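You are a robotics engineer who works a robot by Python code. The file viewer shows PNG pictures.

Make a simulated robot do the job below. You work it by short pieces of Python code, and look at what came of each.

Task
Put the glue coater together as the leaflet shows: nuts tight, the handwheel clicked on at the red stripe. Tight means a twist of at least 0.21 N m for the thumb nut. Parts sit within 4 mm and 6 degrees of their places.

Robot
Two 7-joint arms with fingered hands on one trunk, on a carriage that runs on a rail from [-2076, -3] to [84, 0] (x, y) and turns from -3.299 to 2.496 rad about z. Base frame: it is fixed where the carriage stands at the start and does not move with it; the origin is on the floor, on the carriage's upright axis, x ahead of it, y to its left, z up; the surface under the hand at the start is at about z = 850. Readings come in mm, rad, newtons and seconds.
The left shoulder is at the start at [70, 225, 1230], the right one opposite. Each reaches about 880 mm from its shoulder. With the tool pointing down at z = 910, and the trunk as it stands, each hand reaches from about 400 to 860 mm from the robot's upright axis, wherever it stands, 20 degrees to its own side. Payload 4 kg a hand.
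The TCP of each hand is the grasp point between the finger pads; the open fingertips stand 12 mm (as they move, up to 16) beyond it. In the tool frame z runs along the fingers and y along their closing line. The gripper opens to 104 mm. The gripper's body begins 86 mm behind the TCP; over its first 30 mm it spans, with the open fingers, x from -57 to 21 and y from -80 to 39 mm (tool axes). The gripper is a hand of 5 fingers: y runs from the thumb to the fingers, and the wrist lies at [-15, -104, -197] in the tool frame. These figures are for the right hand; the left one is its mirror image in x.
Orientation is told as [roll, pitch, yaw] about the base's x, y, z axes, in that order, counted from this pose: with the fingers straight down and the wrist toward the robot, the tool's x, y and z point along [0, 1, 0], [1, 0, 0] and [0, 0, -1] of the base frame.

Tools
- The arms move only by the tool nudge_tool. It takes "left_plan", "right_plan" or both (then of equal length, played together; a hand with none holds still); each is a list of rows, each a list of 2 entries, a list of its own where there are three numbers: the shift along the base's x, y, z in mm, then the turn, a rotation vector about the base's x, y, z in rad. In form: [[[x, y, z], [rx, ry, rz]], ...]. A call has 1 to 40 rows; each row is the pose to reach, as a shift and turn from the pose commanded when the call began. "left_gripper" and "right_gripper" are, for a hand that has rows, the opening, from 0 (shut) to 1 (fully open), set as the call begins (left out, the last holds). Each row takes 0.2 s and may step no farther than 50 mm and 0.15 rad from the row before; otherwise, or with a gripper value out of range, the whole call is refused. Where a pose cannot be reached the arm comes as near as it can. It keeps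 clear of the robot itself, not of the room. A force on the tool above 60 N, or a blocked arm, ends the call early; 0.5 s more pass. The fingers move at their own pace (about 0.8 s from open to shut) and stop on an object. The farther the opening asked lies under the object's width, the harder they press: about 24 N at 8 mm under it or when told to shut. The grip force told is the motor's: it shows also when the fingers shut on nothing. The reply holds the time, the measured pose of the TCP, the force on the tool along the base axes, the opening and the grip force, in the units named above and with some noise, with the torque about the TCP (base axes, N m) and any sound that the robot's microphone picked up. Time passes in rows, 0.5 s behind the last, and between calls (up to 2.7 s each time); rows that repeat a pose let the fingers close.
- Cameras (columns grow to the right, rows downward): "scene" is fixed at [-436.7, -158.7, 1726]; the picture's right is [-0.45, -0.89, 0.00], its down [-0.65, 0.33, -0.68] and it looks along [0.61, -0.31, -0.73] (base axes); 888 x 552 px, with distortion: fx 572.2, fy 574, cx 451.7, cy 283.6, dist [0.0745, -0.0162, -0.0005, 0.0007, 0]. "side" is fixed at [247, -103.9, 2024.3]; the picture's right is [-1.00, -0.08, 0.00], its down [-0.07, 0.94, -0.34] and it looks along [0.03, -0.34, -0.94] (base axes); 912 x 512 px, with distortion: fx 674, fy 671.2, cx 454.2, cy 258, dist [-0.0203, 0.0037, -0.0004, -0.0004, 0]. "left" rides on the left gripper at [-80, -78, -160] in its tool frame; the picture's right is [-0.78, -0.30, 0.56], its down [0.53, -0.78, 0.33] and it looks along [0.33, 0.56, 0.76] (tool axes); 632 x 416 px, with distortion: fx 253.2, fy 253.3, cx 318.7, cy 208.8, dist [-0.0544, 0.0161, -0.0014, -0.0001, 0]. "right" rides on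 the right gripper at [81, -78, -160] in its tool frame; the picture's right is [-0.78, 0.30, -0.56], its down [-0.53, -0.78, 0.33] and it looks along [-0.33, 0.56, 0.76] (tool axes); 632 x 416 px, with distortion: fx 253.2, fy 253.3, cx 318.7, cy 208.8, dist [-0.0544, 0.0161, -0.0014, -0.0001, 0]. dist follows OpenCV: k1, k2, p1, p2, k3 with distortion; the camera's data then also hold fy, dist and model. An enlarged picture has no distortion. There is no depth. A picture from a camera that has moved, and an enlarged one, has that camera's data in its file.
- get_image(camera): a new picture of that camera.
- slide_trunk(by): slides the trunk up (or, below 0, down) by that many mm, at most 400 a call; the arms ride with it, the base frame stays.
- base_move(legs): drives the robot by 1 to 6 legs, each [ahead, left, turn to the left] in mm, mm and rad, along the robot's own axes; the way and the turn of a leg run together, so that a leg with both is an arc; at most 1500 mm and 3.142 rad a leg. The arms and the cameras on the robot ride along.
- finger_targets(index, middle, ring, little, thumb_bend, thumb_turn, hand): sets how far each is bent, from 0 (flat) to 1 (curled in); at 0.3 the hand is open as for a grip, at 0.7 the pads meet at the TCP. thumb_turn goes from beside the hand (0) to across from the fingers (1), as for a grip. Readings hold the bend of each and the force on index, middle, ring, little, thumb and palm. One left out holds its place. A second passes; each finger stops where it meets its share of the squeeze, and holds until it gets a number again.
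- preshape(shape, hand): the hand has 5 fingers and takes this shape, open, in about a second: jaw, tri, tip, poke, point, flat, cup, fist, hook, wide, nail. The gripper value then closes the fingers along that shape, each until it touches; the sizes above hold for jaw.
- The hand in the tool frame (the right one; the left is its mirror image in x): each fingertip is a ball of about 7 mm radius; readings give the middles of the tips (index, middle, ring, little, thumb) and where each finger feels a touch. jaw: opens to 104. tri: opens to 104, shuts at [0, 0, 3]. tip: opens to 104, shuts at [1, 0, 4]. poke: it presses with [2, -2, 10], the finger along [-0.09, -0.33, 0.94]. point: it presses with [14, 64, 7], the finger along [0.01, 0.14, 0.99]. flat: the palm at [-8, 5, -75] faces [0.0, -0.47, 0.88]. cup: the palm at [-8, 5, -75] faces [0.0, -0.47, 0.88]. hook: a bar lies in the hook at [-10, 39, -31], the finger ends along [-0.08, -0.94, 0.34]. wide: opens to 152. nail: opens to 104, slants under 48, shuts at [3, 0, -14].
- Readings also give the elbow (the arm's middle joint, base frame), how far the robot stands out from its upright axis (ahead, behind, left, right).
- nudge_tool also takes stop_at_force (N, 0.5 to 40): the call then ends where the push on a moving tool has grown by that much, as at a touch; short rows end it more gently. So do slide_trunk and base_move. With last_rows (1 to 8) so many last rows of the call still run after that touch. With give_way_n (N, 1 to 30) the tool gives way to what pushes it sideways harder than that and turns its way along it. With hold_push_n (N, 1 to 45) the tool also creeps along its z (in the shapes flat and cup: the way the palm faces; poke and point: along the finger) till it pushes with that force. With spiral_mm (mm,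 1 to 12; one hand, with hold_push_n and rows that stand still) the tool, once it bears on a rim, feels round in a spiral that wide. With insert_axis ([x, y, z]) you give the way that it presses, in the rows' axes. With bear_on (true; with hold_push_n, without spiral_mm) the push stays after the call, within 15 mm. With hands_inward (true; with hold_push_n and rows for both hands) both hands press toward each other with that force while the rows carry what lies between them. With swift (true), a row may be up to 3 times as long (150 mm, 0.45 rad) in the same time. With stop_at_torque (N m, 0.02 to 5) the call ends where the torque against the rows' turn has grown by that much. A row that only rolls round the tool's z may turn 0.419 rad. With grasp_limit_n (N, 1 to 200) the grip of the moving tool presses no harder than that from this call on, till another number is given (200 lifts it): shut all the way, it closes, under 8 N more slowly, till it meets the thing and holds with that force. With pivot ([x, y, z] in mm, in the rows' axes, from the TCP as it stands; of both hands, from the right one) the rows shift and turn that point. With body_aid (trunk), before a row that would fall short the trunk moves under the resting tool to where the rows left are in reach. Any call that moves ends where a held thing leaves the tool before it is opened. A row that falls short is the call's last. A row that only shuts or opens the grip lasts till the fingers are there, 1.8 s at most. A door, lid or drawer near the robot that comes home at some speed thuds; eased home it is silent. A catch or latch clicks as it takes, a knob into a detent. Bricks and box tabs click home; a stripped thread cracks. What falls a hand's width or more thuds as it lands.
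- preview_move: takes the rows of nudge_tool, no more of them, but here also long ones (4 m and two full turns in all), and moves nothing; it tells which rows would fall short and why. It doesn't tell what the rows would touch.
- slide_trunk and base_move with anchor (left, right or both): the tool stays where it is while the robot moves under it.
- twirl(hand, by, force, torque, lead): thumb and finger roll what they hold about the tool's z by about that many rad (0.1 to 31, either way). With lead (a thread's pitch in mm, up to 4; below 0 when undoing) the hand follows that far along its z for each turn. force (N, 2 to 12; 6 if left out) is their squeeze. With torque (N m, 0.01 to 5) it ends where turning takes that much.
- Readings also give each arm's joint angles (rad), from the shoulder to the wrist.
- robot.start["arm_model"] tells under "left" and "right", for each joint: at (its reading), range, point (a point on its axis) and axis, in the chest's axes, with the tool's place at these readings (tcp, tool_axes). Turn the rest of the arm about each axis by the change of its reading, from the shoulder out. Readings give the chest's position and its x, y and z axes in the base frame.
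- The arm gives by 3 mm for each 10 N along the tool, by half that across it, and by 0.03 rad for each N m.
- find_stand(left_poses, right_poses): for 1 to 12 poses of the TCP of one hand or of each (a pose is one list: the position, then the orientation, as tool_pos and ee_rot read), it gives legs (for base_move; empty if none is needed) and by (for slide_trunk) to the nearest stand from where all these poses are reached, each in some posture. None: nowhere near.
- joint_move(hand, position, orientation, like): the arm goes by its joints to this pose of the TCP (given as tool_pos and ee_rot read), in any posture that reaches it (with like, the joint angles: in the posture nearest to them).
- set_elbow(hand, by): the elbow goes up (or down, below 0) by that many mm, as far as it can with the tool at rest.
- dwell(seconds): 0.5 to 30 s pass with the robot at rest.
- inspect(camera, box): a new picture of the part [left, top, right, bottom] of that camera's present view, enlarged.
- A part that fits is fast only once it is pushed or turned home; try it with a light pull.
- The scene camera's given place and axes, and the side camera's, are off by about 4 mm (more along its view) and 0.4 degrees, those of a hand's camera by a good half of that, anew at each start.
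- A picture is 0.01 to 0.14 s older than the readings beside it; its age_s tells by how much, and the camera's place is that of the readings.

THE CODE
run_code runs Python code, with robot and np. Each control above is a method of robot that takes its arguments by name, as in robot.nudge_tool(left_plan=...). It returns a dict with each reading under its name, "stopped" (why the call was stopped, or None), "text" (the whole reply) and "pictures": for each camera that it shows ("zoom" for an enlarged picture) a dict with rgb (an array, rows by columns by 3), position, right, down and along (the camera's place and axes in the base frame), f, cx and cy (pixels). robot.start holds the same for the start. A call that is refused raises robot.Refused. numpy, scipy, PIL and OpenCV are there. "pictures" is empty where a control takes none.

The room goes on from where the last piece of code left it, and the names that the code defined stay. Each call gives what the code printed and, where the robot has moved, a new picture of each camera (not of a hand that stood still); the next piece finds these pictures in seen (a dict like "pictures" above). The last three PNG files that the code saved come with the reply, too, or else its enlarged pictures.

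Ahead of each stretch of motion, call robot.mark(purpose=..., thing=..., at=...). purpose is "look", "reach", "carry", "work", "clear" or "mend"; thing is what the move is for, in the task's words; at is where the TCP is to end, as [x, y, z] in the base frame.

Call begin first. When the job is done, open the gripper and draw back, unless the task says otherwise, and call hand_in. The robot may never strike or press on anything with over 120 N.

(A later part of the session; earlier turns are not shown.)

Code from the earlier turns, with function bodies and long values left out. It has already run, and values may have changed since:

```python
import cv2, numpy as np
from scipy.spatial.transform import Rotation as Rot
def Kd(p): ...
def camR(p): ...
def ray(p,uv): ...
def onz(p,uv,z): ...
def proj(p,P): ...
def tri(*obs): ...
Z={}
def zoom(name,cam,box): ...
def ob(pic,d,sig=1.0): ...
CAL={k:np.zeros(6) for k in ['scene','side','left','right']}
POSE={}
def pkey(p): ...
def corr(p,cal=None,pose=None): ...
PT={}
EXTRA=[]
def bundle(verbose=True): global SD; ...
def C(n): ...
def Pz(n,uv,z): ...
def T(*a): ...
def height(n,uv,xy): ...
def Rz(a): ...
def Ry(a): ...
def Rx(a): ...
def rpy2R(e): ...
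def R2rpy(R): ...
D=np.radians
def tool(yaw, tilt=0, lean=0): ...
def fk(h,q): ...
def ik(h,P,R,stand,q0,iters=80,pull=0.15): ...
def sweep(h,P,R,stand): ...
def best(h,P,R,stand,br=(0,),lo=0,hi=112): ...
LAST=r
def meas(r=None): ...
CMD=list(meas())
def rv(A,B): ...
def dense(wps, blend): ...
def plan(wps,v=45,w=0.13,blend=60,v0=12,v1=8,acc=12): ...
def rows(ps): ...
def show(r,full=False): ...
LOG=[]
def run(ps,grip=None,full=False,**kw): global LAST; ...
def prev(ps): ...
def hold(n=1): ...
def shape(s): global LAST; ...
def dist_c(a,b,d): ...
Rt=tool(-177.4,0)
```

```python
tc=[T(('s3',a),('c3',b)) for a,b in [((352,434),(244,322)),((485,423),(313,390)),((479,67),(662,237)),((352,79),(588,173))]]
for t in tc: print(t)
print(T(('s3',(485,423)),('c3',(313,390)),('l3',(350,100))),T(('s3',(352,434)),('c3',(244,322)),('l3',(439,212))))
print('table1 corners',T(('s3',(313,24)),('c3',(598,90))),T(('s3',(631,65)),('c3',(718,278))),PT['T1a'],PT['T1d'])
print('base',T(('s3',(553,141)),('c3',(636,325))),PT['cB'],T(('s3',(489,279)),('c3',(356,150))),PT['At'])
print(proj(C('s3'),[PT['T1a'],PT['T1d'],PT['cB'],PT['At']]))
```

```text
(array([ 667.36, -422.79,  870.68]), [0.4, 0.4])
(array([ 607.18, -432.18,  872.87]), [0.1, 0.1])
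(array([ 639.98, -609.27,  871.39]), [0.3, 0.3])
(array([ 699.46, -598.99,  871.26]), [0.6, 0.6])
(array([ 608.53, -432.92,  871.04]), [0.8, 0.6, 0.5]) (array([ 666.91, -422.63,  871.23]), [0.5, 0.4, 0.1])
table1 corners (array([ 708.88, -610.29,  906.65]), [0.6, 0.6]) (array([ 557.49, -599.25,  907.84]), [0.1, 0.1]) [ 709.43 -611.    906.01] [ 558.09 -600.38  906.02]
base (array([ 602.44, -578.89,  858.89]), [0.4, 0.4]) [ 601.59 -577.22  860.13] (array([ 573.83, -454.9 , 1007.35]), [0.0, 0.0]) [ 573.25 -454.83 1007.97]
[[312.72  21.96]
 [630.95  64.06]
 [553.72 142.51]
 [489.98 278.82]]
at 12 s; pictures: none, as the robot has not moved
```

```python
robot.mark(purpose='carry',thing='tray',at=[438,-485,900])
P0=CMD[0].copy(); Rq=Rz(D(79.6))@CMD[1]
r=run(hold(1),grip=0.42,full=True)
ps=plan([(P0+[0,4,9],CMD[1],5),(P0+[2,24,26],CMD[1],14),(P0+[2,26,120],CMD[1],30)],v=25,acc=6,v0=6,v1=20)
r=run(ps[:5],full=True)
zoom('l4','left',[200,130,480,340]);zoom('s4','side',[180,170,332,310]);zoom('c4','scene',[310,120,458,220])
```

```text
t 13.1 stop: None | P [ 654.5 -483.4  867.7] dP [-0.1  2.6  0.2] dR(mrad) [ 0.82  4.04 -2.79] | F [0.5, 0.4, 3.7] T [0.02, 0.1, -0.03] | w 51.8 gf 24.0 [13.1, 6.6, 2.4, 0.0, 22.1, 0.0]
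   > left_mean force: [-0.62, -0.49, 3.61]
   > right_mean force: [0.1, 0.25, 0.18]
   > left joints allow a turn about the tool's z of: [1.047, -1.396]
   tips [[-4.6, 39.2, 3.6], [10.5, 36.9, 3.5], [28.1, 36.4, 0.0], [42.5, 31.5, -12.6], [-1.0, -30.8, 2.5]] bend [0.46, 0.47, 0.48, 0.53, 0.55, 1.0] 
   q [0.883, 1.201, -1.059, 0.668, 2.11, -1.616, -2.091] elbow [597.3, -235.2, 1150.2] chest [79.9, 0.3, 1232.1]
t 14.7 stop: None | P [ 656.9 -458.4  946.4] dP [ 0.3   2.45 -1.21] dR(mrad) [ 4.    0.18 -2.79] | F [0.4, 0.3, -1.4] T [0.03, 0.01, 0.02] | w 50.9 gf 22.6 [12.6, 6.1, 2.6, 0.1, 21.2, 0.1]
   > left joints allow a turn about the tool's z of: [1.222, -1.571]
   tips [[-6.5, 38.9, 4.3], [10.5, 36.9, 3.5], [28.3, 35.7, 0.5], [42.5, 31.5, -12.6], [-1.0, -30.8, 2.5]] bend [0.46, 0.47, 0.49, 0.53, 0.55, 1.0] 
   q [0.871, 1.407, -0.99, 0.956, 2.152, -1.655, -1.936] elbow [624.7, -183.1, 1194.5] chest [80.7, -0.1, 1231.1]
at 15 s; pictures: scene, left, side, 058_zoom.png, 059_zoom.png, 060_zoom.png
```

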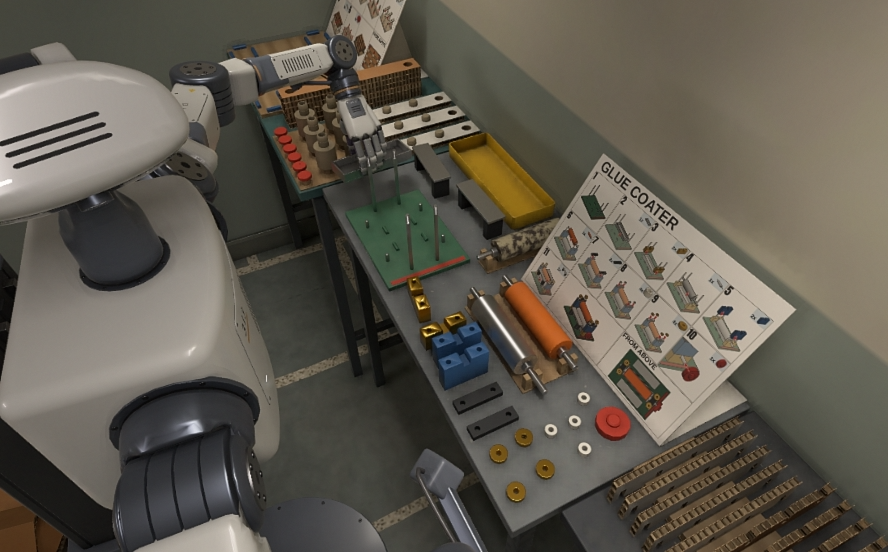

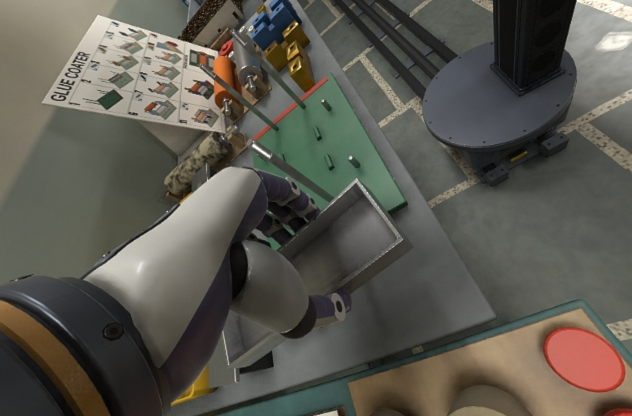

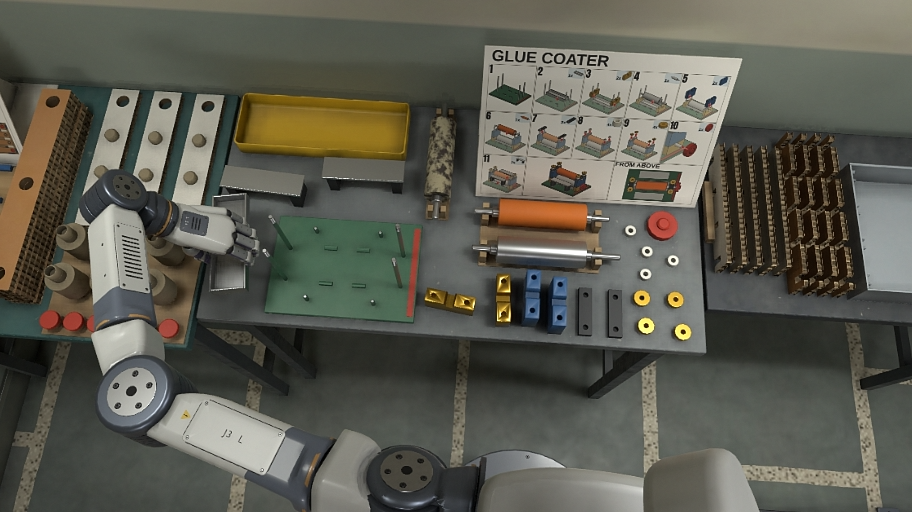

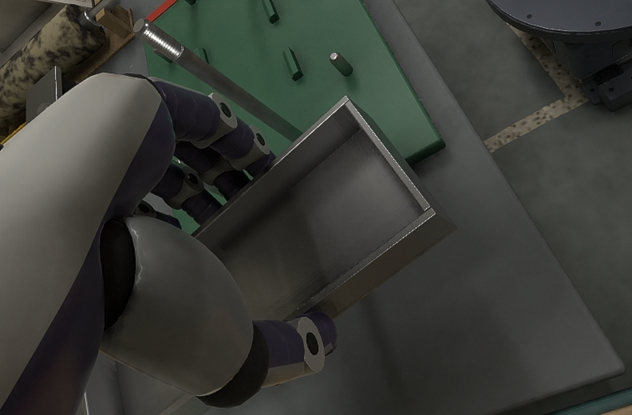

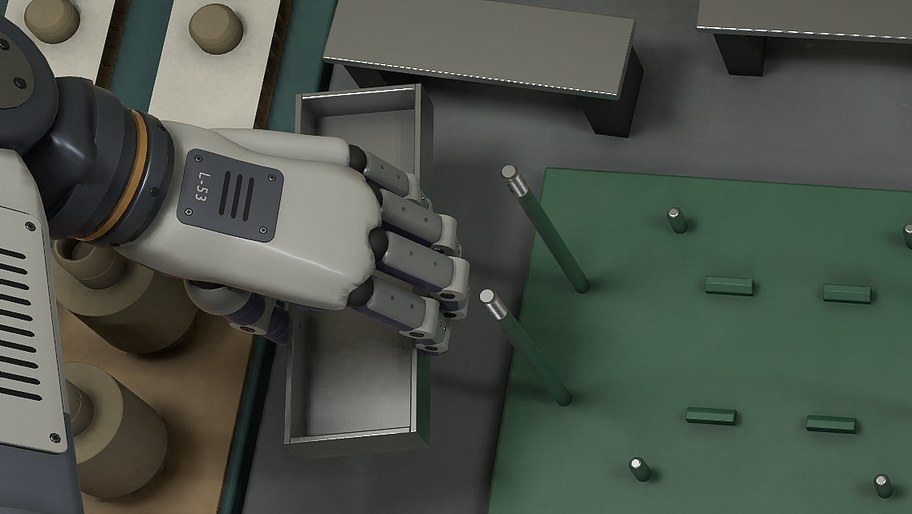

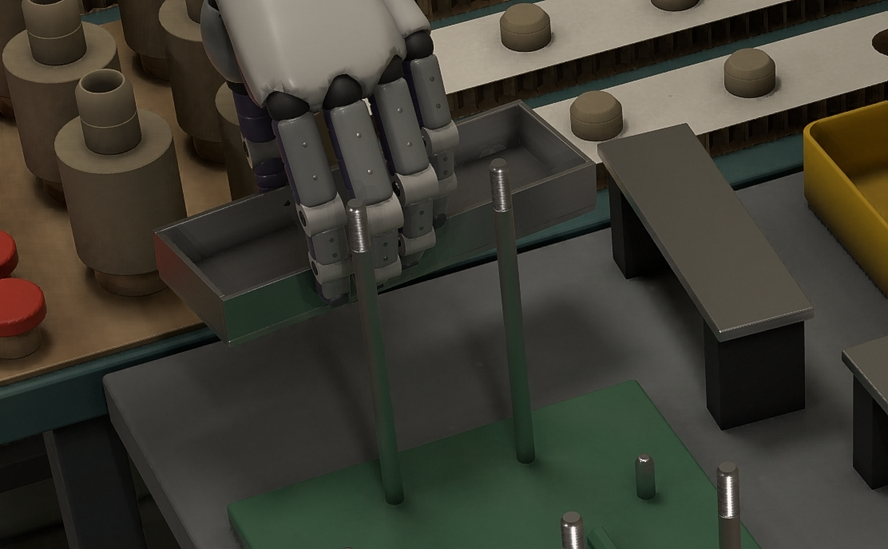

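```python
tc=[T(('s4',(284,443)),('c4',(155,233)),('l4',(436,213))),T(('s4',(416,432)),('c4',(223,299)),('l4',(347,96))),T(('s4',(419,84)),('c4',(596,163))),T(('s4',(296,94)),('c4',(520,100)))]
for t in tc: print(t)
X=np.array([t[0] for t in tc]); ctr=X.mean(0); ax=(X[2]+X[3]-X[0]-X[1]); ax/=np.linalg.norm(ax); ay=X[0]+X[3]-X[1]-X[2]; ay-=ax*(ax@ay); ay/=np.linalg.norm(ay)
Ro=np.array([ax,ay,np.cross(ax,ay)]).T; print(ctr,Rot.from_matrix(Ro).as_euler('xyz',degrees=True))
Pm,Rm=meas(); print(Rm.T@(ctr-Pm))
print('tray h',height('c4',(227,344),X[1]),height('c4',(596,208),X[2]))
print('rib',T(('s4',(706,280)),('c_base',(476,381))),T(('s4',(752,282)),('c_base',(499,407))),T(('s4',(687,410)),('c1_base',(360,199))),T(('s4',(736,412)),('c1_base',(375,219))))
def tool_for(Pobj,Robj,Pt,Rtg,Pm,Rm):
    dR=Rtg@Robj.T; return np.array(Pt)+dR@(Pm-Pobj),dR@Rm
Pq,Rq=tool_for(ctr,Ro,(468.7,-484.9,881),np.eye(3),Pm,Rm); print(Pq,np.degrees(R2rpy(Rq)))
```

```text
(array([ 672.49, -397.58,  950.23]), [0.5, 0.4, 1.0])
(array([ 614.06, -407.15,  951.25]), [1.3, 0.8, 1.2])
(array([ 644.88, -583.49,  943.7 ]), [0.4, 0.4])
(array([ 702.82, -573.1 ,  944.55]), [0.0, 0.0])
[ 658.56 -490.33  947.43] [ -0.07   2.12 -80.14]
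[31.97 -0.3  -1.16]
tray h (np.float64(929.9043934526202), np.float64(1.983080946146296)) (np.float64(921.0894484332591), np.float64(0.8943712552824742))
rib (array([ 509.9 , -519.67,  867.18]), [0.2, 0.2]) (array([ 486.18, -520.1 ,  869.44]), [0.4, 0.4]) (array([ 510.34, -451.27,  865.67]), [0.2, 0.2]) (array([ 484.93, -450.55,  870.91]), [0.0, 0.0])
[ 437.02 -481.07  878.8 ] [  1.87   0.35 -97.41]
at 15 s; pictures: none, as the robot has not moved
```

```python
robot.mark(purpose='carry',thing='tray',at=[437,-481,879])
OFF=np.array([0.3,2.0,-0.5])   # measured minus commanded
Pq,Rq=tool_for(ctr,Ro,(468.7,-485.1,882),np.eye(3),Pm,Rm)
Pc=Pq-OFF
ps=plan([((656,-462,1075),CMD[1],45),((Pc[0],Pc[1],1075),Rq,40),(Pc+[0,0,20],Rq)],acc=9,v1=5); prev(ps)
r=run(ps,full=True)
zoom('l5','left',[200,130,480,340]);zoom('s5','side',[262,200,432,325]);zoom('c5','scene',[330,175,480,295])
```

```text
21 rows: every row is in reach
t 19.4 stop: None | P [ 436.7 -479.7  899.2] dP [-0.02  3.57 -1.1 ] dR(mrad) [ 0.4   3.53 -4.78] | F [-0.6, 0.6, -0.4] T [0.01, 0.07, 0.0] | w 50.9 gf 21.7 [11.7, 6.1, 2.8, 0.0, 20.6, 0.0]
   > left joints allow a turn about the tool's z of: [0.349, -2.269]
   tips [[-6.2, 38.3, 3.7], [10.5, 36.9, 3.5], [27.5, 34.8, -1.2], [42.5, 31.5, -12.6], [-0.6, -30.6, 3.5]] bend [0.46, 0.47, 0.48, 0.53, 0.55, 1.0] 
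   q [0.6, 1.574, -1.052, 2.131, 0.775, -0.716, 0.885] elbow [635.9, -142.4, 1221.0] chest [81.5, 0.1, 1228.8]
at 19 s; pictures: scene, left, side, 064_zoom.png, 065_zoom.png, 066_zoom.png
```

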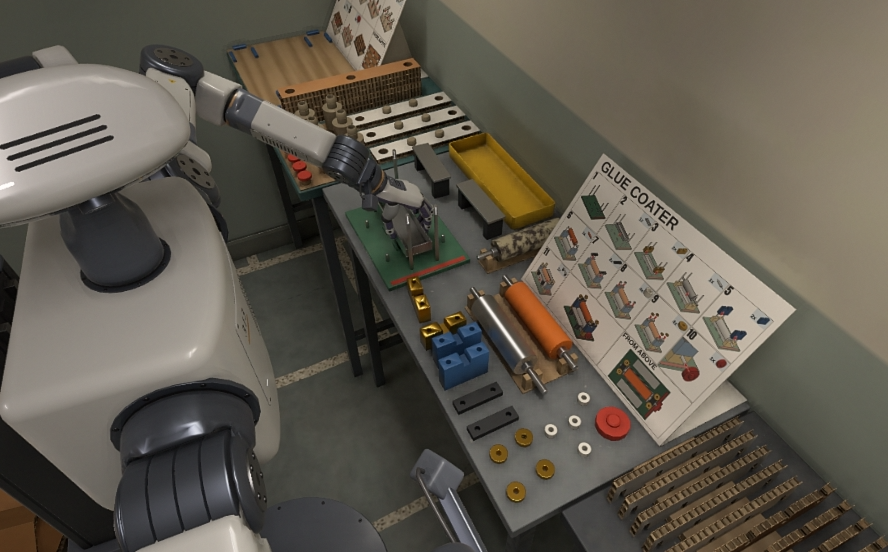

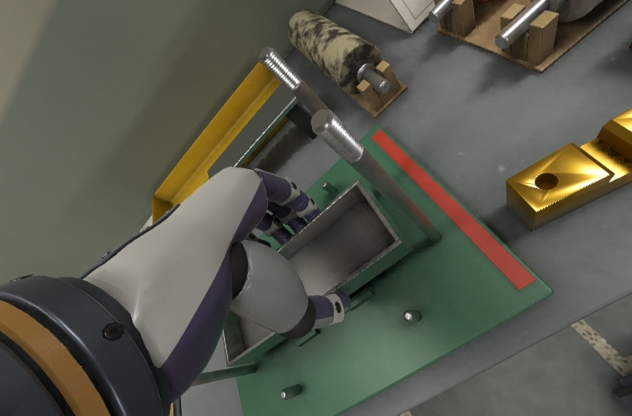

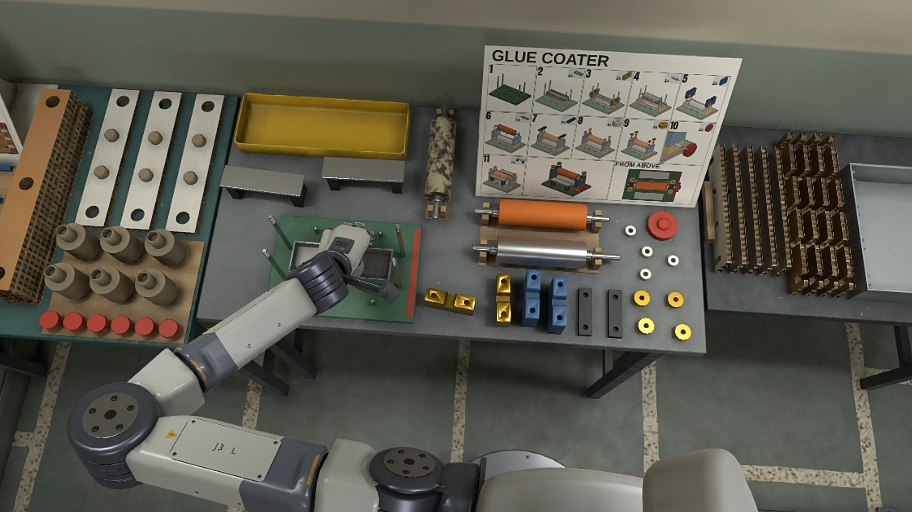

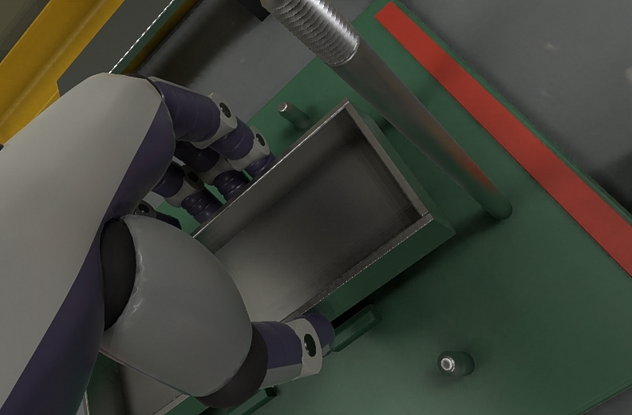

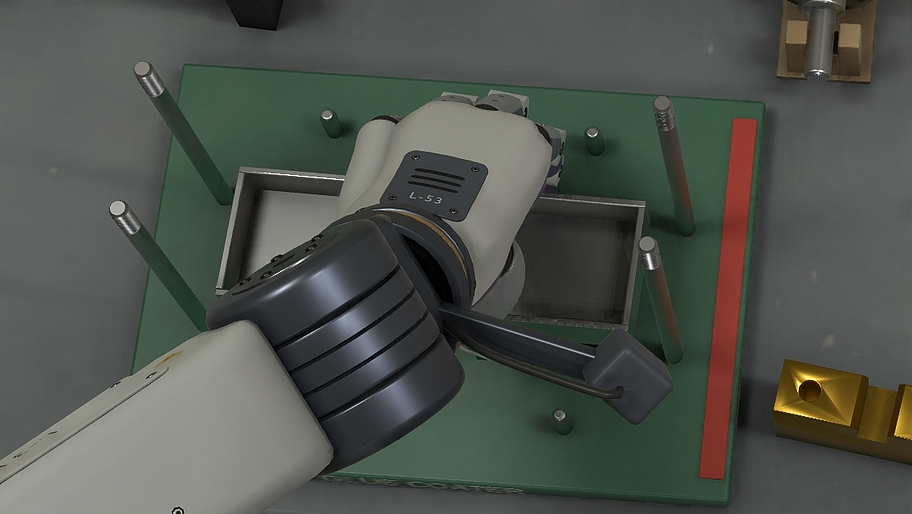

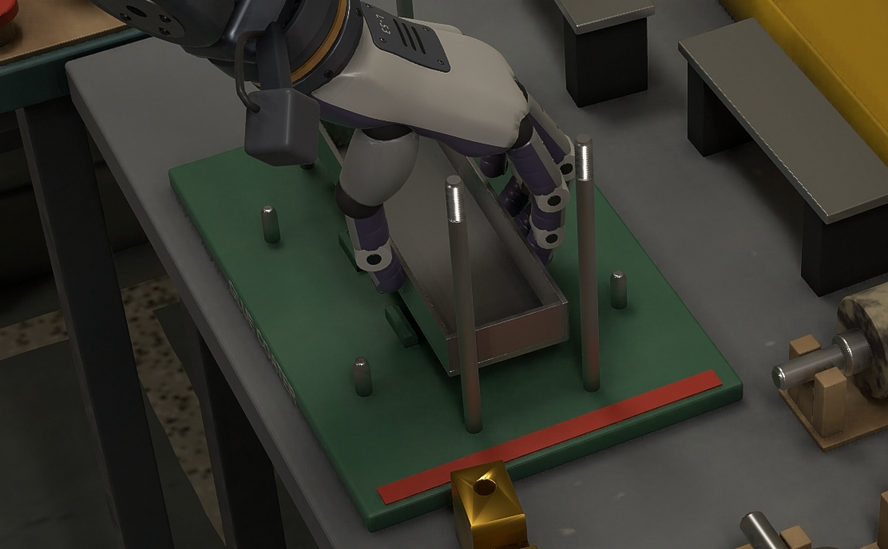

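```python
zoom('l5b','left',[290,30,440,170]); zoom('l5c','left',[490,130,632,240]); zoom('l5d','left',[215,310,375,416])
a=T(('s5',(646,202)),('c5',(568,300)),('l5',(346,98))); b=T(('s5',(628,325)),('c5',(447,338)),('l5',(433,217))); print(a,b)
print(T(('s5',(646,202)),('c5',(568,300))),T(('s5',(628,325)),('c5',(447,338))))
print(Pz('s5',(240,167),a[0][2]),Pz('s5',(216,290),a[0][2]))
print(proj(C('l5'),[PT[k] for k in('Cb','pinC','pinD')]))
print(proj(C('s5'),[PT[k] for k in('At','Bt','Ct','Dt')]))
```

```text
(array([ 379.52, -510.9 ,  903.38]), [1.2, 0.5, 1.1]) (array([ 381.24, -452.67,  903.8 ]), [1.3, 0.7, 0.8])
(array([ 378.28, -510.39,  904.66]), [0.5, 0.5]) (array([ 380.33, -452.47,  904.78]), [0.9, 0.9])
[ 556.97 -513.77  903.38] [ 558.76 -456.81  903.38]
[[506.27 207.26]
 [453.65 361.98]
 [286.   105.65]]
[[118.55 207.82]
 [142.38  67.95]
 [647.33 243.73]
 [662.35 102.78]]
at 19 s; pictures: 068_zoom.png, 069_zoom.png, 070_zoom.png
```

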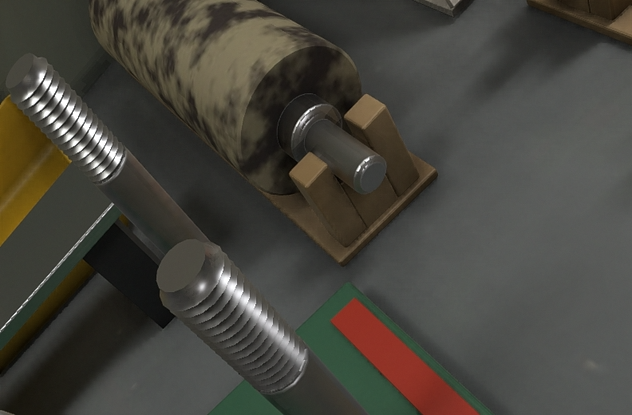

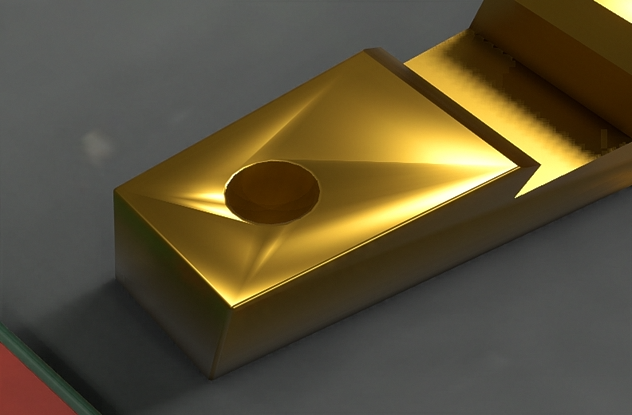

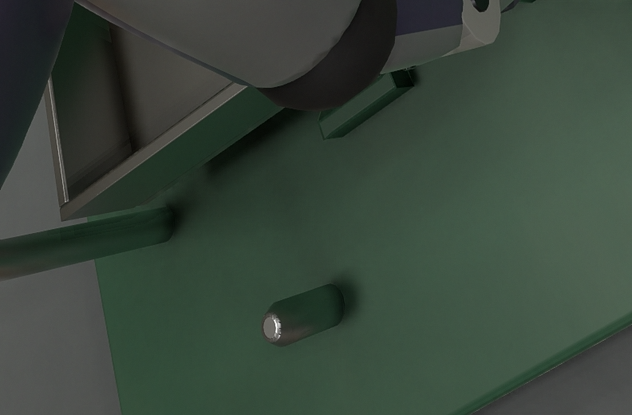

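```python
ob('l5b',{'Ct':(182,265),'Dt':(22,72),'cD':(349,283)},1.5)
ob('l5c',{'y1a':(272,192)},1.5)
ob('l5d',{'pinA':(269,327),'q_n+':(62,219)},1.5)
ob('l5',{'pinC':(446,364),'pinD':(283,107),'q_f-':(346,98),'q_n-':(433,217)},1.0)
ob('s5',{'q_f-':(646,202),'q_n-':(628,325),'q_n+':(216,290),'Dt':(662,103),'cD':(764,101)},1.5)
ob('c5',{'q_f-':(568,300),'q_n-':(447,338)},1.5)
bundle(False)
for k in CAL: print(k,CAL[k])
for k in ['At','Bt','Ct','Dt','Ab','q_f-','q_n-','q_n+','y1a','y1b','y2a','y2b','pinA']: print(k,PT[k],SD[k])
print(POSE); print(Pz('s5',(240,167),PT['q_n+'][2]))
```

```text
outlier c_base tr2 [1.43 2.76]
  outlier r_base At [ 2.46 -2.12]
cost 80.0 n 290
scene [-2.83 -1.58  1.54 -4.72 -4.74  2.46]
side [ 0.03  0.99 -5.78 -4.06  6.58  4.01]
left [ 0.84 -1.6   3.28  3.65 -1.12 -1.15]
right [-0.19  0.72 -2.67 -1.79 -1.1   2.66]
At [ 573.99 -454.47 1008.28] [0.67 0.63 1.56]
Bt [ 574.28 -514.45 1008.32] [0.73 0.64 1.57]
Ct [ 364.36 -454.71 1008.41] [0.58 0.57 1.56]
Dt [ 364.38 -514.68 1008.29] [0.58 0.58 1.56]
Ab [ 574.08 -454.47  860.37] [0.68 0.66 1.64]
q_f- [ 379.32 -510.19  903.93] [0.68 0.89 1.9 ]
q_n- [ 380.65 -451.51  904.94] [0.67 0.76 1.96]
q_n+ [ 560.15 -456.58  901.06] [1.07 0.77 1.85]
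y1a [ 301.69 -433.96  890.71] [0.56 0.61 1.61]
y1b [ 242.34 -425.15  890.71] [0.57 0.63 1.61]
y2a [ 177.28 -409.06  890.7 ] [0.61 0.62 1.61]
y2b [ 179.77 -469.07  890.69] [0.61 0.62 1.61]
pinA [ 529.04 -418.83  880.19] [0.67 0.64 1.62]
{('right', np.float64(263.8), np.float64(-342.5), np.float64(1350.2)): array([-0.14,  0.01, -0.14, -0.  , -0.29,  0.21]), ('left', np.float64(-76.5), np.float64(-472.9), np.float64(1356.9)): array([-0.55,  0.  ,  0.52,  0.35, -1.12,  0.87]), ('right', np.float64(-284.8), np.float64(-229.3), np.float64(1350.2)): array([ 0.11,  0.09,  0.01, -0.27,  0.12,  0.18]), ('left', np.float64(727.3), np.float64(-398.4), np.float64(1190.7)): array([ 0.08,  0.1 , -0.27, -0.37,  0.6 ,  0.5 ]), ('left', np.float64(362.6), np.float64(-391.4), np.float64(1057.0)): array([ 0.6 , -0.32, -0.05,  0.53,  0.26, -1.9 ])}
[ 558.4  -514.33  901.06]
at 19 s; pictures: none, as the robot has not moved
```

```python
def adjust(ctr,dP,dR):
    return np.array(ctr)+np.array(dP)+dR@(CMD[0]-np.array(ctr)), dR@CMD[1]
P1,R1=adjust((469.6,-483.15,902.7),(-0.4,-1.7,0),Rz(D(1.54))@Ry(D(-1.0)))
ps=[(P1+[0,0,-d],R1) for d in (4,8,12,15,18,20,22,24,25)]
r=run(ps,stop_at_force=4,full=True); print(r['left_touch'])
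zoom('l6','left',[200,130,480,340]);zoom('c6','scene',[330,175,480,295])
```

```text
(resync; short of aim by [ -1.12  -2.35 -10.88] )
t 21.1 stop: stopped in row 6 (left hand): the force on the tool changed by as much as was asked; the commanded pose now lies on the row's line, as far along as the tool got | P [ 437.5 -483.5  885.6] dP [0. 0. 0.] dR(mrad) [ 0.66 -0.21 -0.8 ] | F [-1.0, 1.7, -2.0] T [0.07, 0.04, 0.0] | w 50.9 gf 21.6 [11.2, 4.8, 1.8, 0.1, 19.9, 0.1]
   > left joints allow a turn about the tool's z of: [0.349, -2.269]
   > stopped in row 6 (left hand): the force on the tool changed by as much as was asked; the commanded pose now lies on the row's line, as far along as the tool got
   tips [[-6.2, 38.3, 3.7], [10.5, 36.1, 4.2], [27.3, 35.1, -0.4], [42.5, 31.5, -12.6], [-0.7, -31.5, 3.6]] bend [0.46, 0.48, 0.49, 0.53, 0.55, 1.0] 
   q [0.586, 1.527, -1.059, 2.108, 0.703, -0.754, 0.941] elbow [634.3, -146.5, 1210.0] chest [79.9, 0.1, 1230.4]
[[-6.7, 33.9, 4.3], [10.3, 31.9, 4.0], [27.2, 30.8, -1.0], None, [-0.7, -27.9, 2.9]]
at 21 s; pictures: scene, left, side, 072_zoom.png, 073_zoom.png
```

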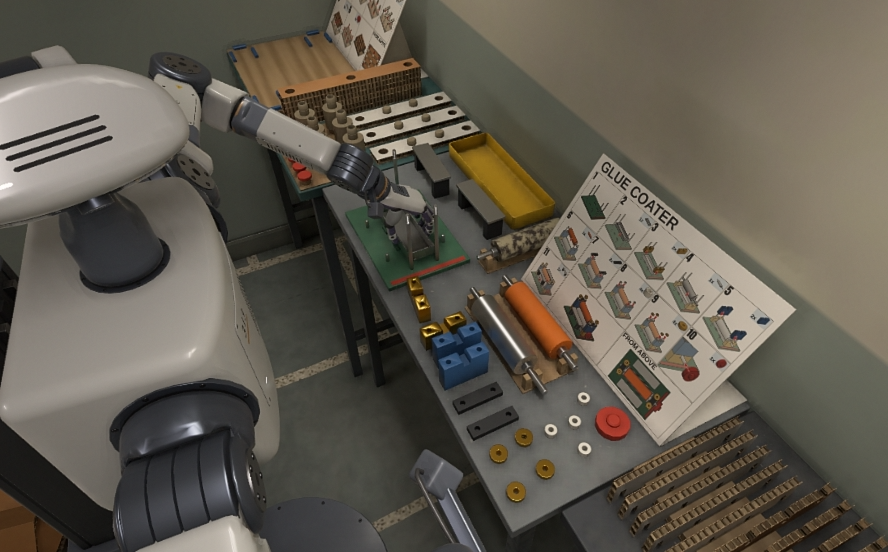

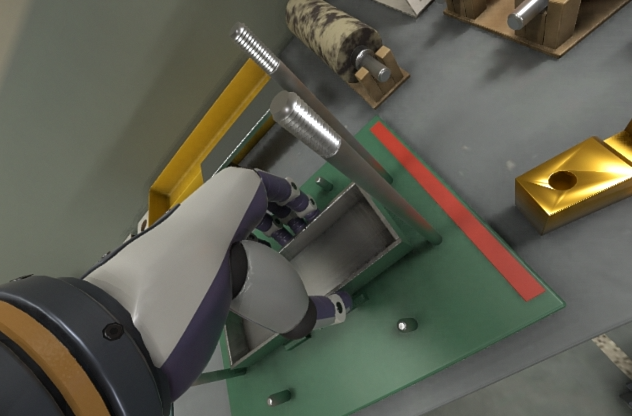

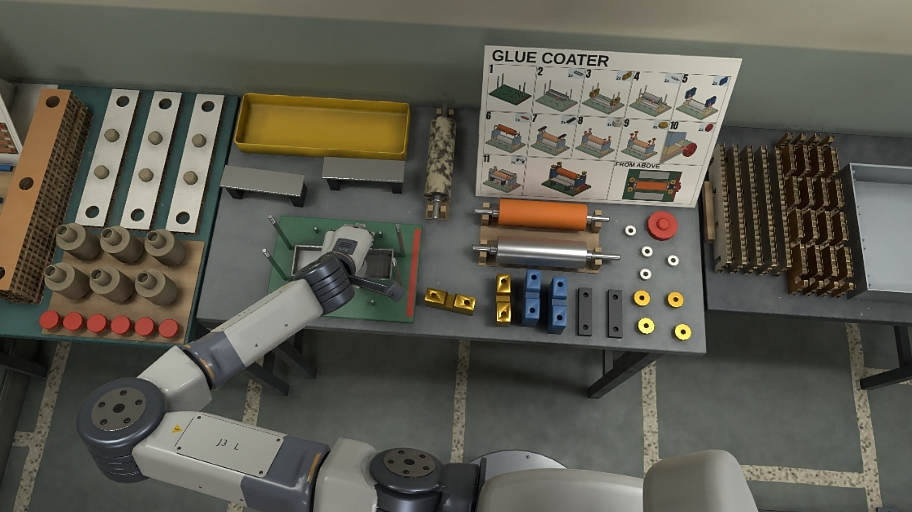

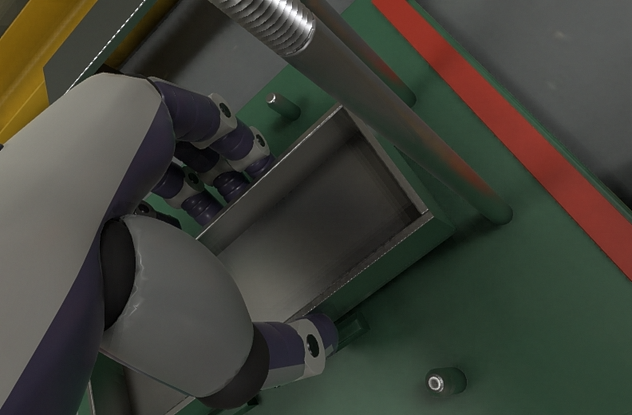

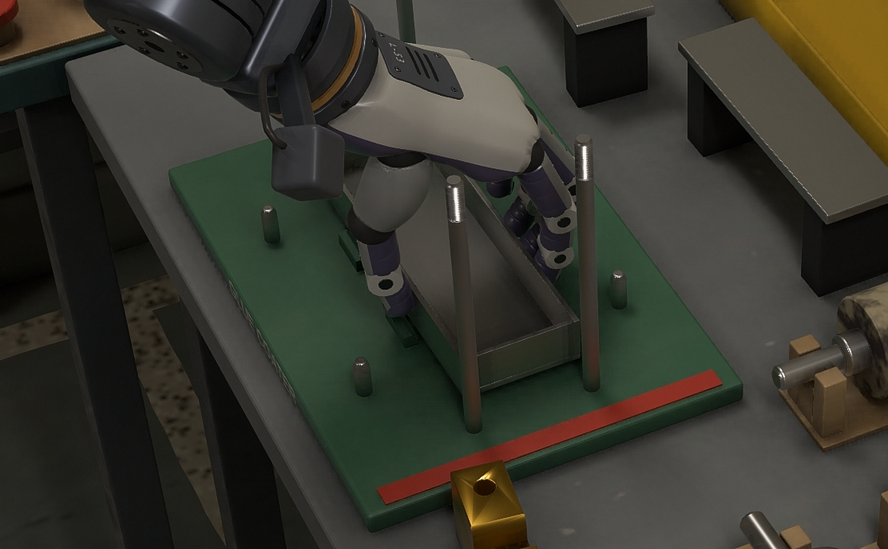

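```python
zoom('s6','side',[262,200,432,325]); zoom('l6d','left',[215,310,375,416]); zoom('l6e','left',[310,220,420,330])
print(proj(C('l6'),[PT[k] for k in('Cb','pinC','pinD')]))
print(LAST['text'])
```

```text
[[506.24 213.03]
 [440.37 383.88]
 [273.8   97.4 ]]
time: 21.1
left_tool_pos: [437.5, -483.5, 885.6]
left_ee_rot: [0.05, 0.009, -1.674]
left_wrist_force: [-1.0, 1.7, -2.0]
left_torque: [0.07, 0.04, 0.0]
left_width: 50.9
left_gripper_force: 21.6
left_shape: jaw
left_bend: [0.46, 0.48, 0.49, 0.53, 0.55, 1.0]
left_finger forces: [11.2, 4.8, 1.8, 0.1, 19.9, 0.1]
left_fingertips: [[-6.2, 38.3, 3.7], [10.5, 36.1, 4.2], [27.3, 35.1, -0.4], [42.5, 31.5, -12.6], [-0.7, -31.5, 3.6]]
left_touch: [[-6.7, 33.9, 4.3], [10.3, 31.9, 4.0], [27.2, 30.8, -1.0], -, [-0.7, -27.9, 2.9]]
left_joint angles: [0.586, 1.527, -1.059, 2.108, 0.703, -0.754, 0.941]
left_elbow: [634.3, -146.5, 1210.0]
right_tool_pos: [-371.3, -298.3, 1190.3]
right_ee_rot: [0.001, -0.001, -1.665]
right_wrist_force: [1.0, -0.2, 0.4]
right_torque: [-0.01, -0.04, -0.04]
right_width: 103.9
right_gripper_force: 0.1
right_shape: jaw
right_bend: [0.3, 0.3, 0.3, 0.3, 0.3, 0.97]
right_finger forces: [0.0, 0.1, 0.0, 0.0, 0.0, 0.1]
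right_fingertips: [[5.9, 56.4, 2.7], [-11.0, 58.6, 3.8], [-27.2, 59.1, 0.3], [-43.4, 56.9, -18.5], [1.0, -58.7, 2.6]]
right_joint angles: [0.023, 1.22, 0.909, 2.281, 1.513, -1.948, 0.452]
right_elbow: [-473.7, -34.3, 1125.3]
left joints allow a turn about the tool's z of: [0.349, -2.269]
trunk travel left (down, up): [-724.0, 216.0]
robot x, y, heading: [83.9, -3.3, -1.666]
stands out: [517.0, 228.0, 631.0, 2378.0]
chest position: [79.9, 0.1, 1230.4]
chest axes: [[-0.0934, -0.9956, 0.0005], [0.9956, -0.0934, 0.0], [0.0, 0.0005, 1.0]]
stopped in row 6 (left hand): the force on the tool changed by as much as was asked; the commanded pose now lies on the row's line, as far along as the tool got
at 21 s; pictures: 075_zoom.png, 076_zoom.png, 077_zoom.png
```

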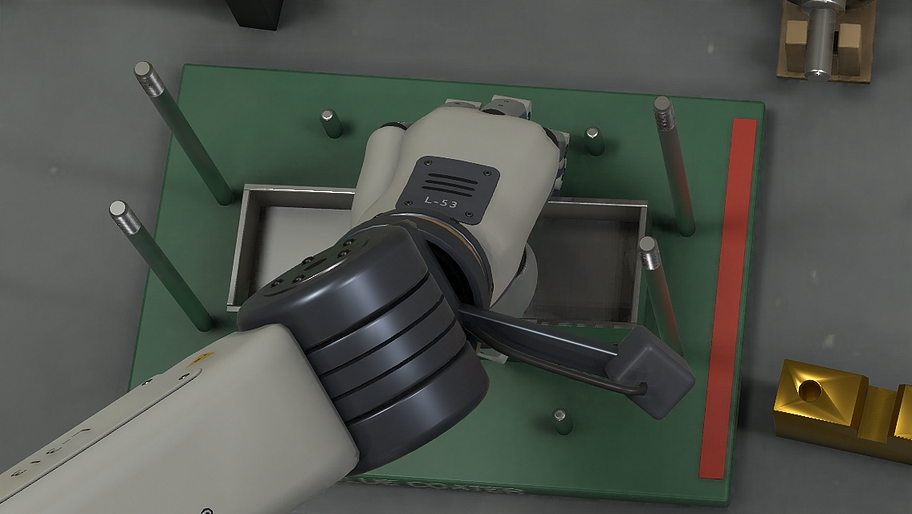

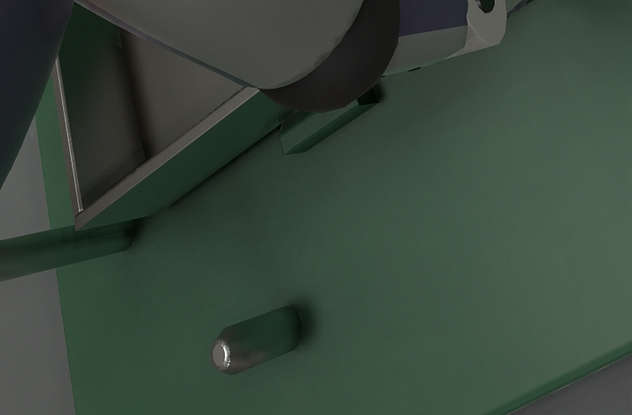

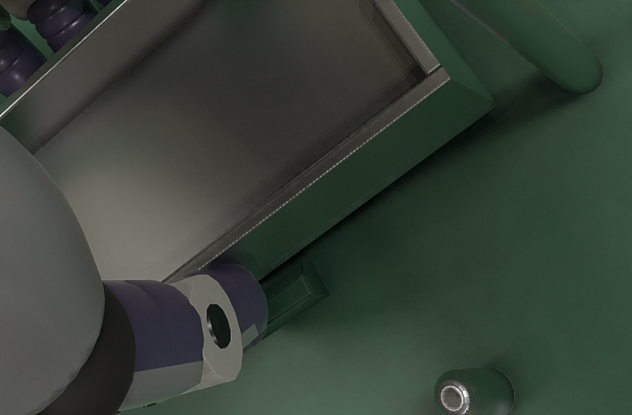

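```python
ob('l6',{'pinC':(435,383),'pinD':(271,98),'q2_f-':(340,104),'q2_n-':(433,218)},1.0)
ob('l6d',{'pinA':(218,354),'q2_n+':(76,229)},1.5)
ob('s6',{'q2_f-':(648,201),'q2_n+':(226,309)},1.5)
ob('c6',{'q2_f-':(579,320)},1.5)
bundle(False)
for k in ['At','Bt','Ct','Dt','q2_f-','q2_n+']: print(k,PT[k],SD[k])
z1,z2=PT['q2_f-'][2],PT['q2_n+'][2]
print(Pz('s6',(244,184),z2),Pz('l6',(433,218),z1)); print(POSE[pkey(Z['l6'])])
```

```text
outlier c_base tr2 [1.41 2.73]
  outlier r_base At [ 2.48 -2.16]
  outlier s6 q2_f- [-4.33 -0.37]
cost 89.1 n 299
At [ 574.44 -454.33 1008.49] [0.64 0.59 1.55]
Bt [ 574.74 -514.31 1008.52] [0.7  0.61 1.56]
Ct [ 364.64 -454.59 1008.61] [0.56 0.55 1.55]
Dt [ 364.66 -514.57 1008.5 ] [0.57 0.55 1.55]
q2_f- [ 383.55 -517.09  885.77] [0.8  0.91 1.96]
q2_n+ [ 559.39 -453.85  885.23] [1.05 0.71 1.84]
[ 560.31 -512.2   885.23] [ 380.53 -457.76  885.77]
[ 0.78 -0.1  -0.56 -0.14  0.45 -0.36]
at 21 s; pictures: none, as the robot has not moved
```

```python
P1,R1=adjust((470,-485.2,885.5),(-0.4,0.3,0),Rz(D(-1.2)))
ps=[(P1+[0,0,-d],R1) for d in (1,2.5,4,5.5,7,8)]
r=run(ps,stop_at_force=6,full=True); print(r['left_touch'])
zoom('l7','left',[200,130,480,340]);zoom('c7','scene',[330,175,480,295]);zoom('s7','side',[262,200,432,325])
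```

```text
(resync; short of aim by [ 1.94  1.48 -3.3 ] )
t 23.0 stop: stopped in row 6 (left hand): the force on the tool changed by as much as was asked; the commanded pose now lies on the row's line, as far along as the tool got | P [ 435.2 -484.   880.9] dP [0. 0. 0.] dR(mrad) [-5.3   0.51  2.14] | F [0.1, 0.9, 0.8] T [0.0, -0.04, 0.03] | w 50.9 gf 21.0 [11.9, 5.3, 2.2, 0.1, 19.9, 0.0]
   > left joints allow a turn about the tool's z of: [0.349, -2.269]
   > stopped in row 6 (left hand): the force on the tool changed by as much as was asked; the commanded pose now lies on the row's line, as far along as the tool got
   tips [[-6.2, 38.3, 3.7], [10.5, 36.1, 4.2], [27.3, 35.1, -0.4], [42.5, 31.5, -12.6], [-0.7, -31.5, 3.6]] bend [0.47, 0.48, 0.49, 0.53, 0.55, 1.0] 
   q [0.576, 1.525, -1.063, 2.105, 0.684, -0.737, 0.939] elbow [635.0, -148.4, 1208.3] chest [79.8, -0.1, 1230.4]
[[-5.4, 34.2, 4.3], [10.0, 32.0, 5.2], [26.9, 29.9, -0.1], None, [-0.6, -28.4, 2.4]]
at 23 s; pictures: scene, left, side, 079_zoom.png, 080_zoom.png, 081_zoom.png
```

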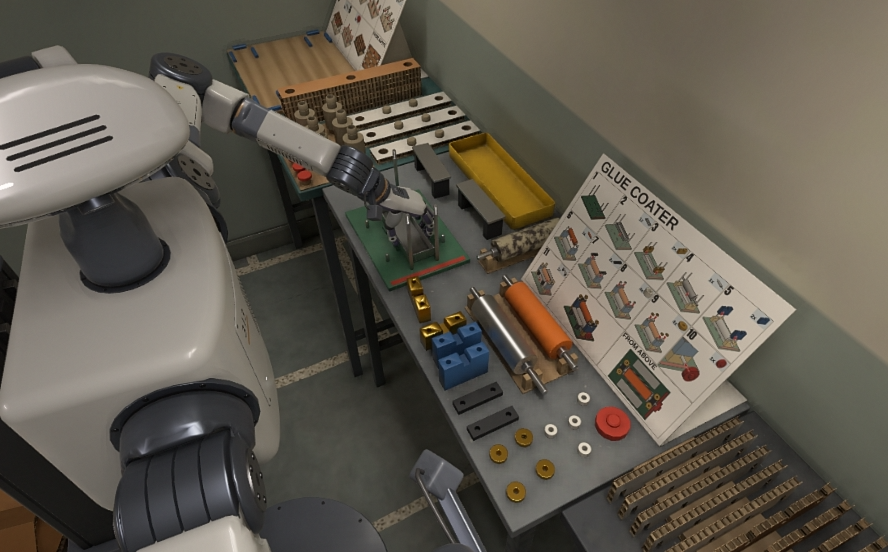

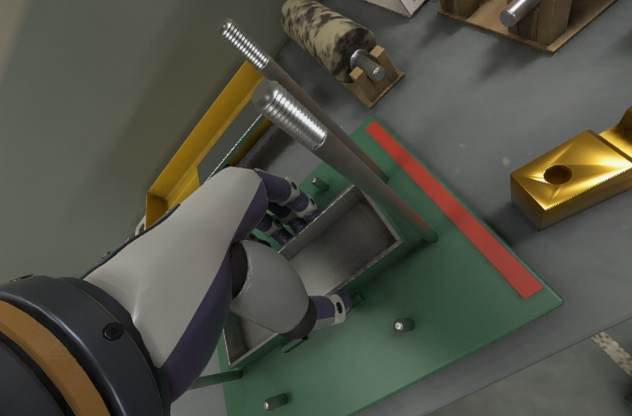

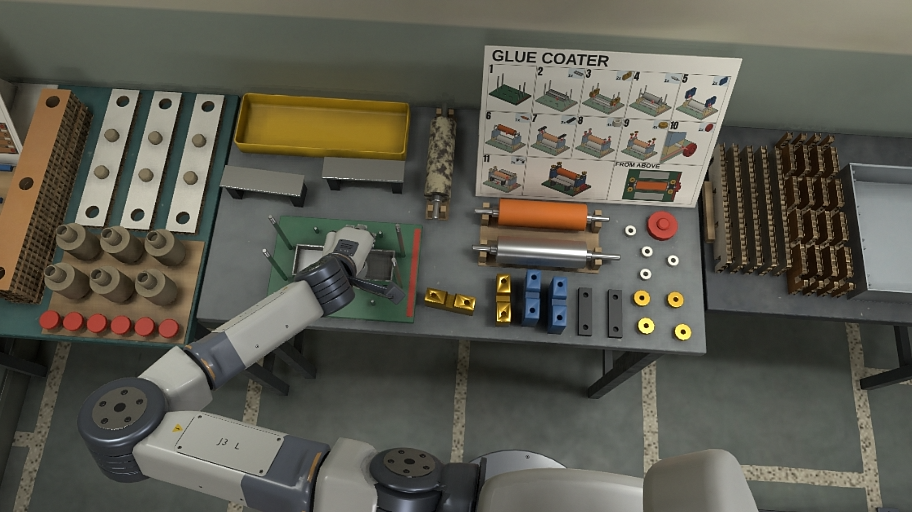

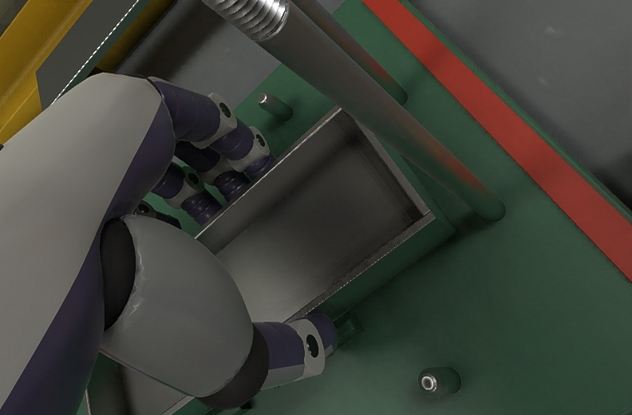

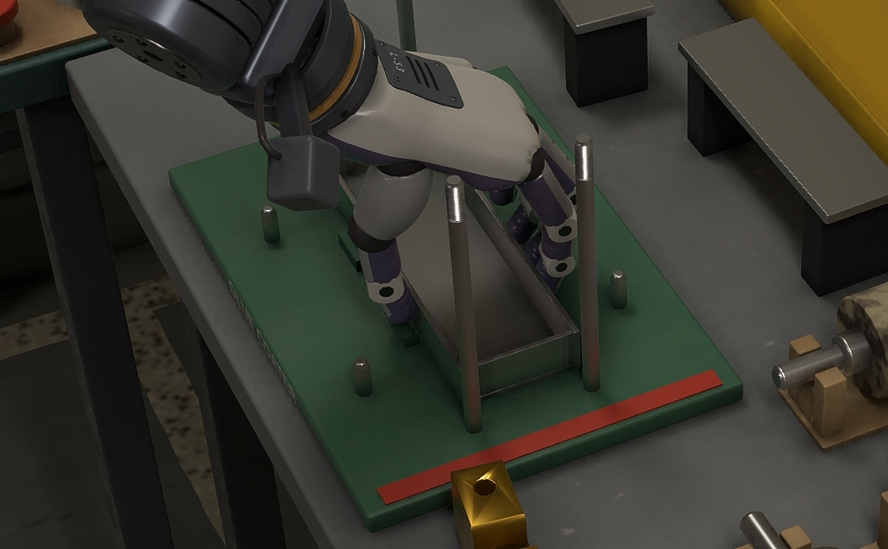

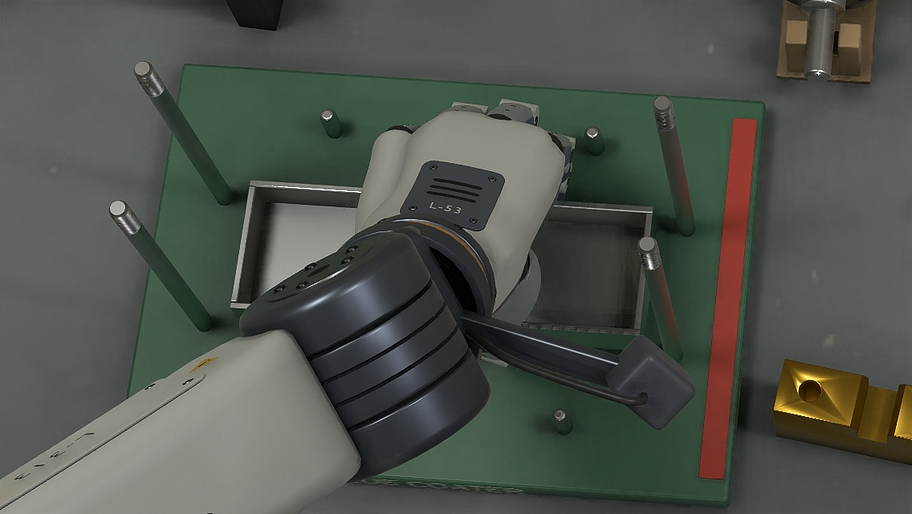

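```python
print([Pz('s7',u,882) for u in [(250,181),(653,206),(230,305)]])
print(T(('s7',(653,206)),('c7',(580,330))), Pz('l7',(340,106),882),Pz('l7',(433,218),882),Pz('l7',(429,382),880.3),PT['pinC'],Pz('l7',(264,98),880.3),PT['pinD'])
```

```text
[array([ 558.75, -514.97,  882.  ]), array([ 378.64, -516.21,  882.  ]), array([ 558.81, -456.7 ,  882.  ])]
(array([ 378.31, -515.36,  884.85]), [0.2, 0.2]) [ 382.57 -515.59  882.  ] [ 379.45 -456.73  882.  ] [ 409.27 -418.41  880.3 ] [ 409.67 -418.52  880.36] [ 408.78 -549.47  880.3 ] [ 409.39 -549.97  880.37]
at 23 s; pictures: none, as the robot has not moved
```

```python
def ang(a,b): d=PT[a]-PT[b]; return np.degrees(np.arctan2(d[1],d[0]))
c1=(PT['y1a']+PT['y1b'])/2; print(c1,ang('y1a','y1b'))
Ry1=tool(ang('y1a','y1b'),-25); G=np.array([c1[0],c1[1],883.])
P0=CMD[0].copy()
ps=hold(1)+plan([((P0[0],P0[1],1065),CMD[1],50),((G[0],G[1],1065),None,60),((G[0],G[1],960),Ry1)],v0=8)
prev(ps); prev(ps+[(G,Ry1)])
for p,R in ps: print(p,np.degrees(R2rpy(R)))
st=(80,-1.665,1230)
for z in (883,960,1050): print(z,best('left',(G[0],G[1],z),Ry1,st,lo=-30))
```

```text
[ 272.31 -429.43  890.9 ] -8.431535649843333
21 rows: left hand would fall short: row 12, 13, 14, 15, 16, 17, 18, 19, 20, 21 (row 12: joint 4 at its end (1 is at the shoulder); short by 22.0 mm and 0.122 rad; another posture of the arm reaches the last pose; with body_aid the robot looks for a place from which the rows are in reach)
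22 rows: left hand would fall short: row 12, 13, 14, 15, 16, 17, 18, 19, 20, 21, 22 (row 12: joint 4 at its end (1 is at the shoulder); short by 22.0 mm and 0.122 rad; another posture of the arm reaches the last pose; with body_aid the robot looks for a place from which the rows are in reach)
[ 435.2 -484.   880.9] [  2.86   0.48 -97.07]
[ 435.2  -484.    891.97] [  2.86   0.48 -97.07]
[ 435.2 -484.   914.1] [  2.86   0.48 -97.07]
[ 435.2  -484.    947.14] [  2.86   0.48 -97.07]
[ 435.2  -484.    989.25] [  2.86   0.48 -97.07]
[ 433.52 -483.44 1032.04] [  2.86   0.48 -97.07]
[ 418.22 -478.31 1056.94] [  2.07  -0.28 -93.98]
[ 403.93 -473.53 1063.23] [  0.21  -1.77 -87.24]
[ 385.21 -467.25 1065.  ] [ -1.82  -3.04 -80.41]
[ 364.95 -460.47 1065.  ] [ -3.97  -4.05 -73.57]
[ 344.7  -453.68 1065.  ] [ -6.23  -4.8  -66.69]
[ 324.54 -446.93 1064.9 ] [ -8.57  -5.27 -59.78]
[ 306.82 -440.99 1062.07] [-10.96  -5.46 -52.81]
[ 292.85 -436.31 1055.44] [-13.35  -5.36 -45.88]
[ 282.48 -432.84 1045.01] [-15.7   -4.97 -38.96]
[ 275.72 -430.57 1030.78] [-17.99  -4.3  -32.07]
[ 272.55 -429.51 1012.61] [-20.2   -3.36 -25.17]
[ 272.31 -429.43  992.12] [-22.2   -2.21 -18.57]
[ 272.31 -429.43  975.98] [-23.65  -1.16 -13.46]
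[ 272.31 -429.43  965.23] [-24.57  -0.39 -10.07]
[ 272.31 -429.43  960.  ] [-25.     0.    -8.43]
883 (np.float64(0.22014615063159004), np.int64(4), np.float64(-12.000000000000002))
960 (np.float64(0.09830079948680792), np.int64(4), np.float64(-16.0))
1050 (np.float64(0.03877059665486149), np.int64(4), np.float64(108.0))
at 23 s; pictures: scene, side
```

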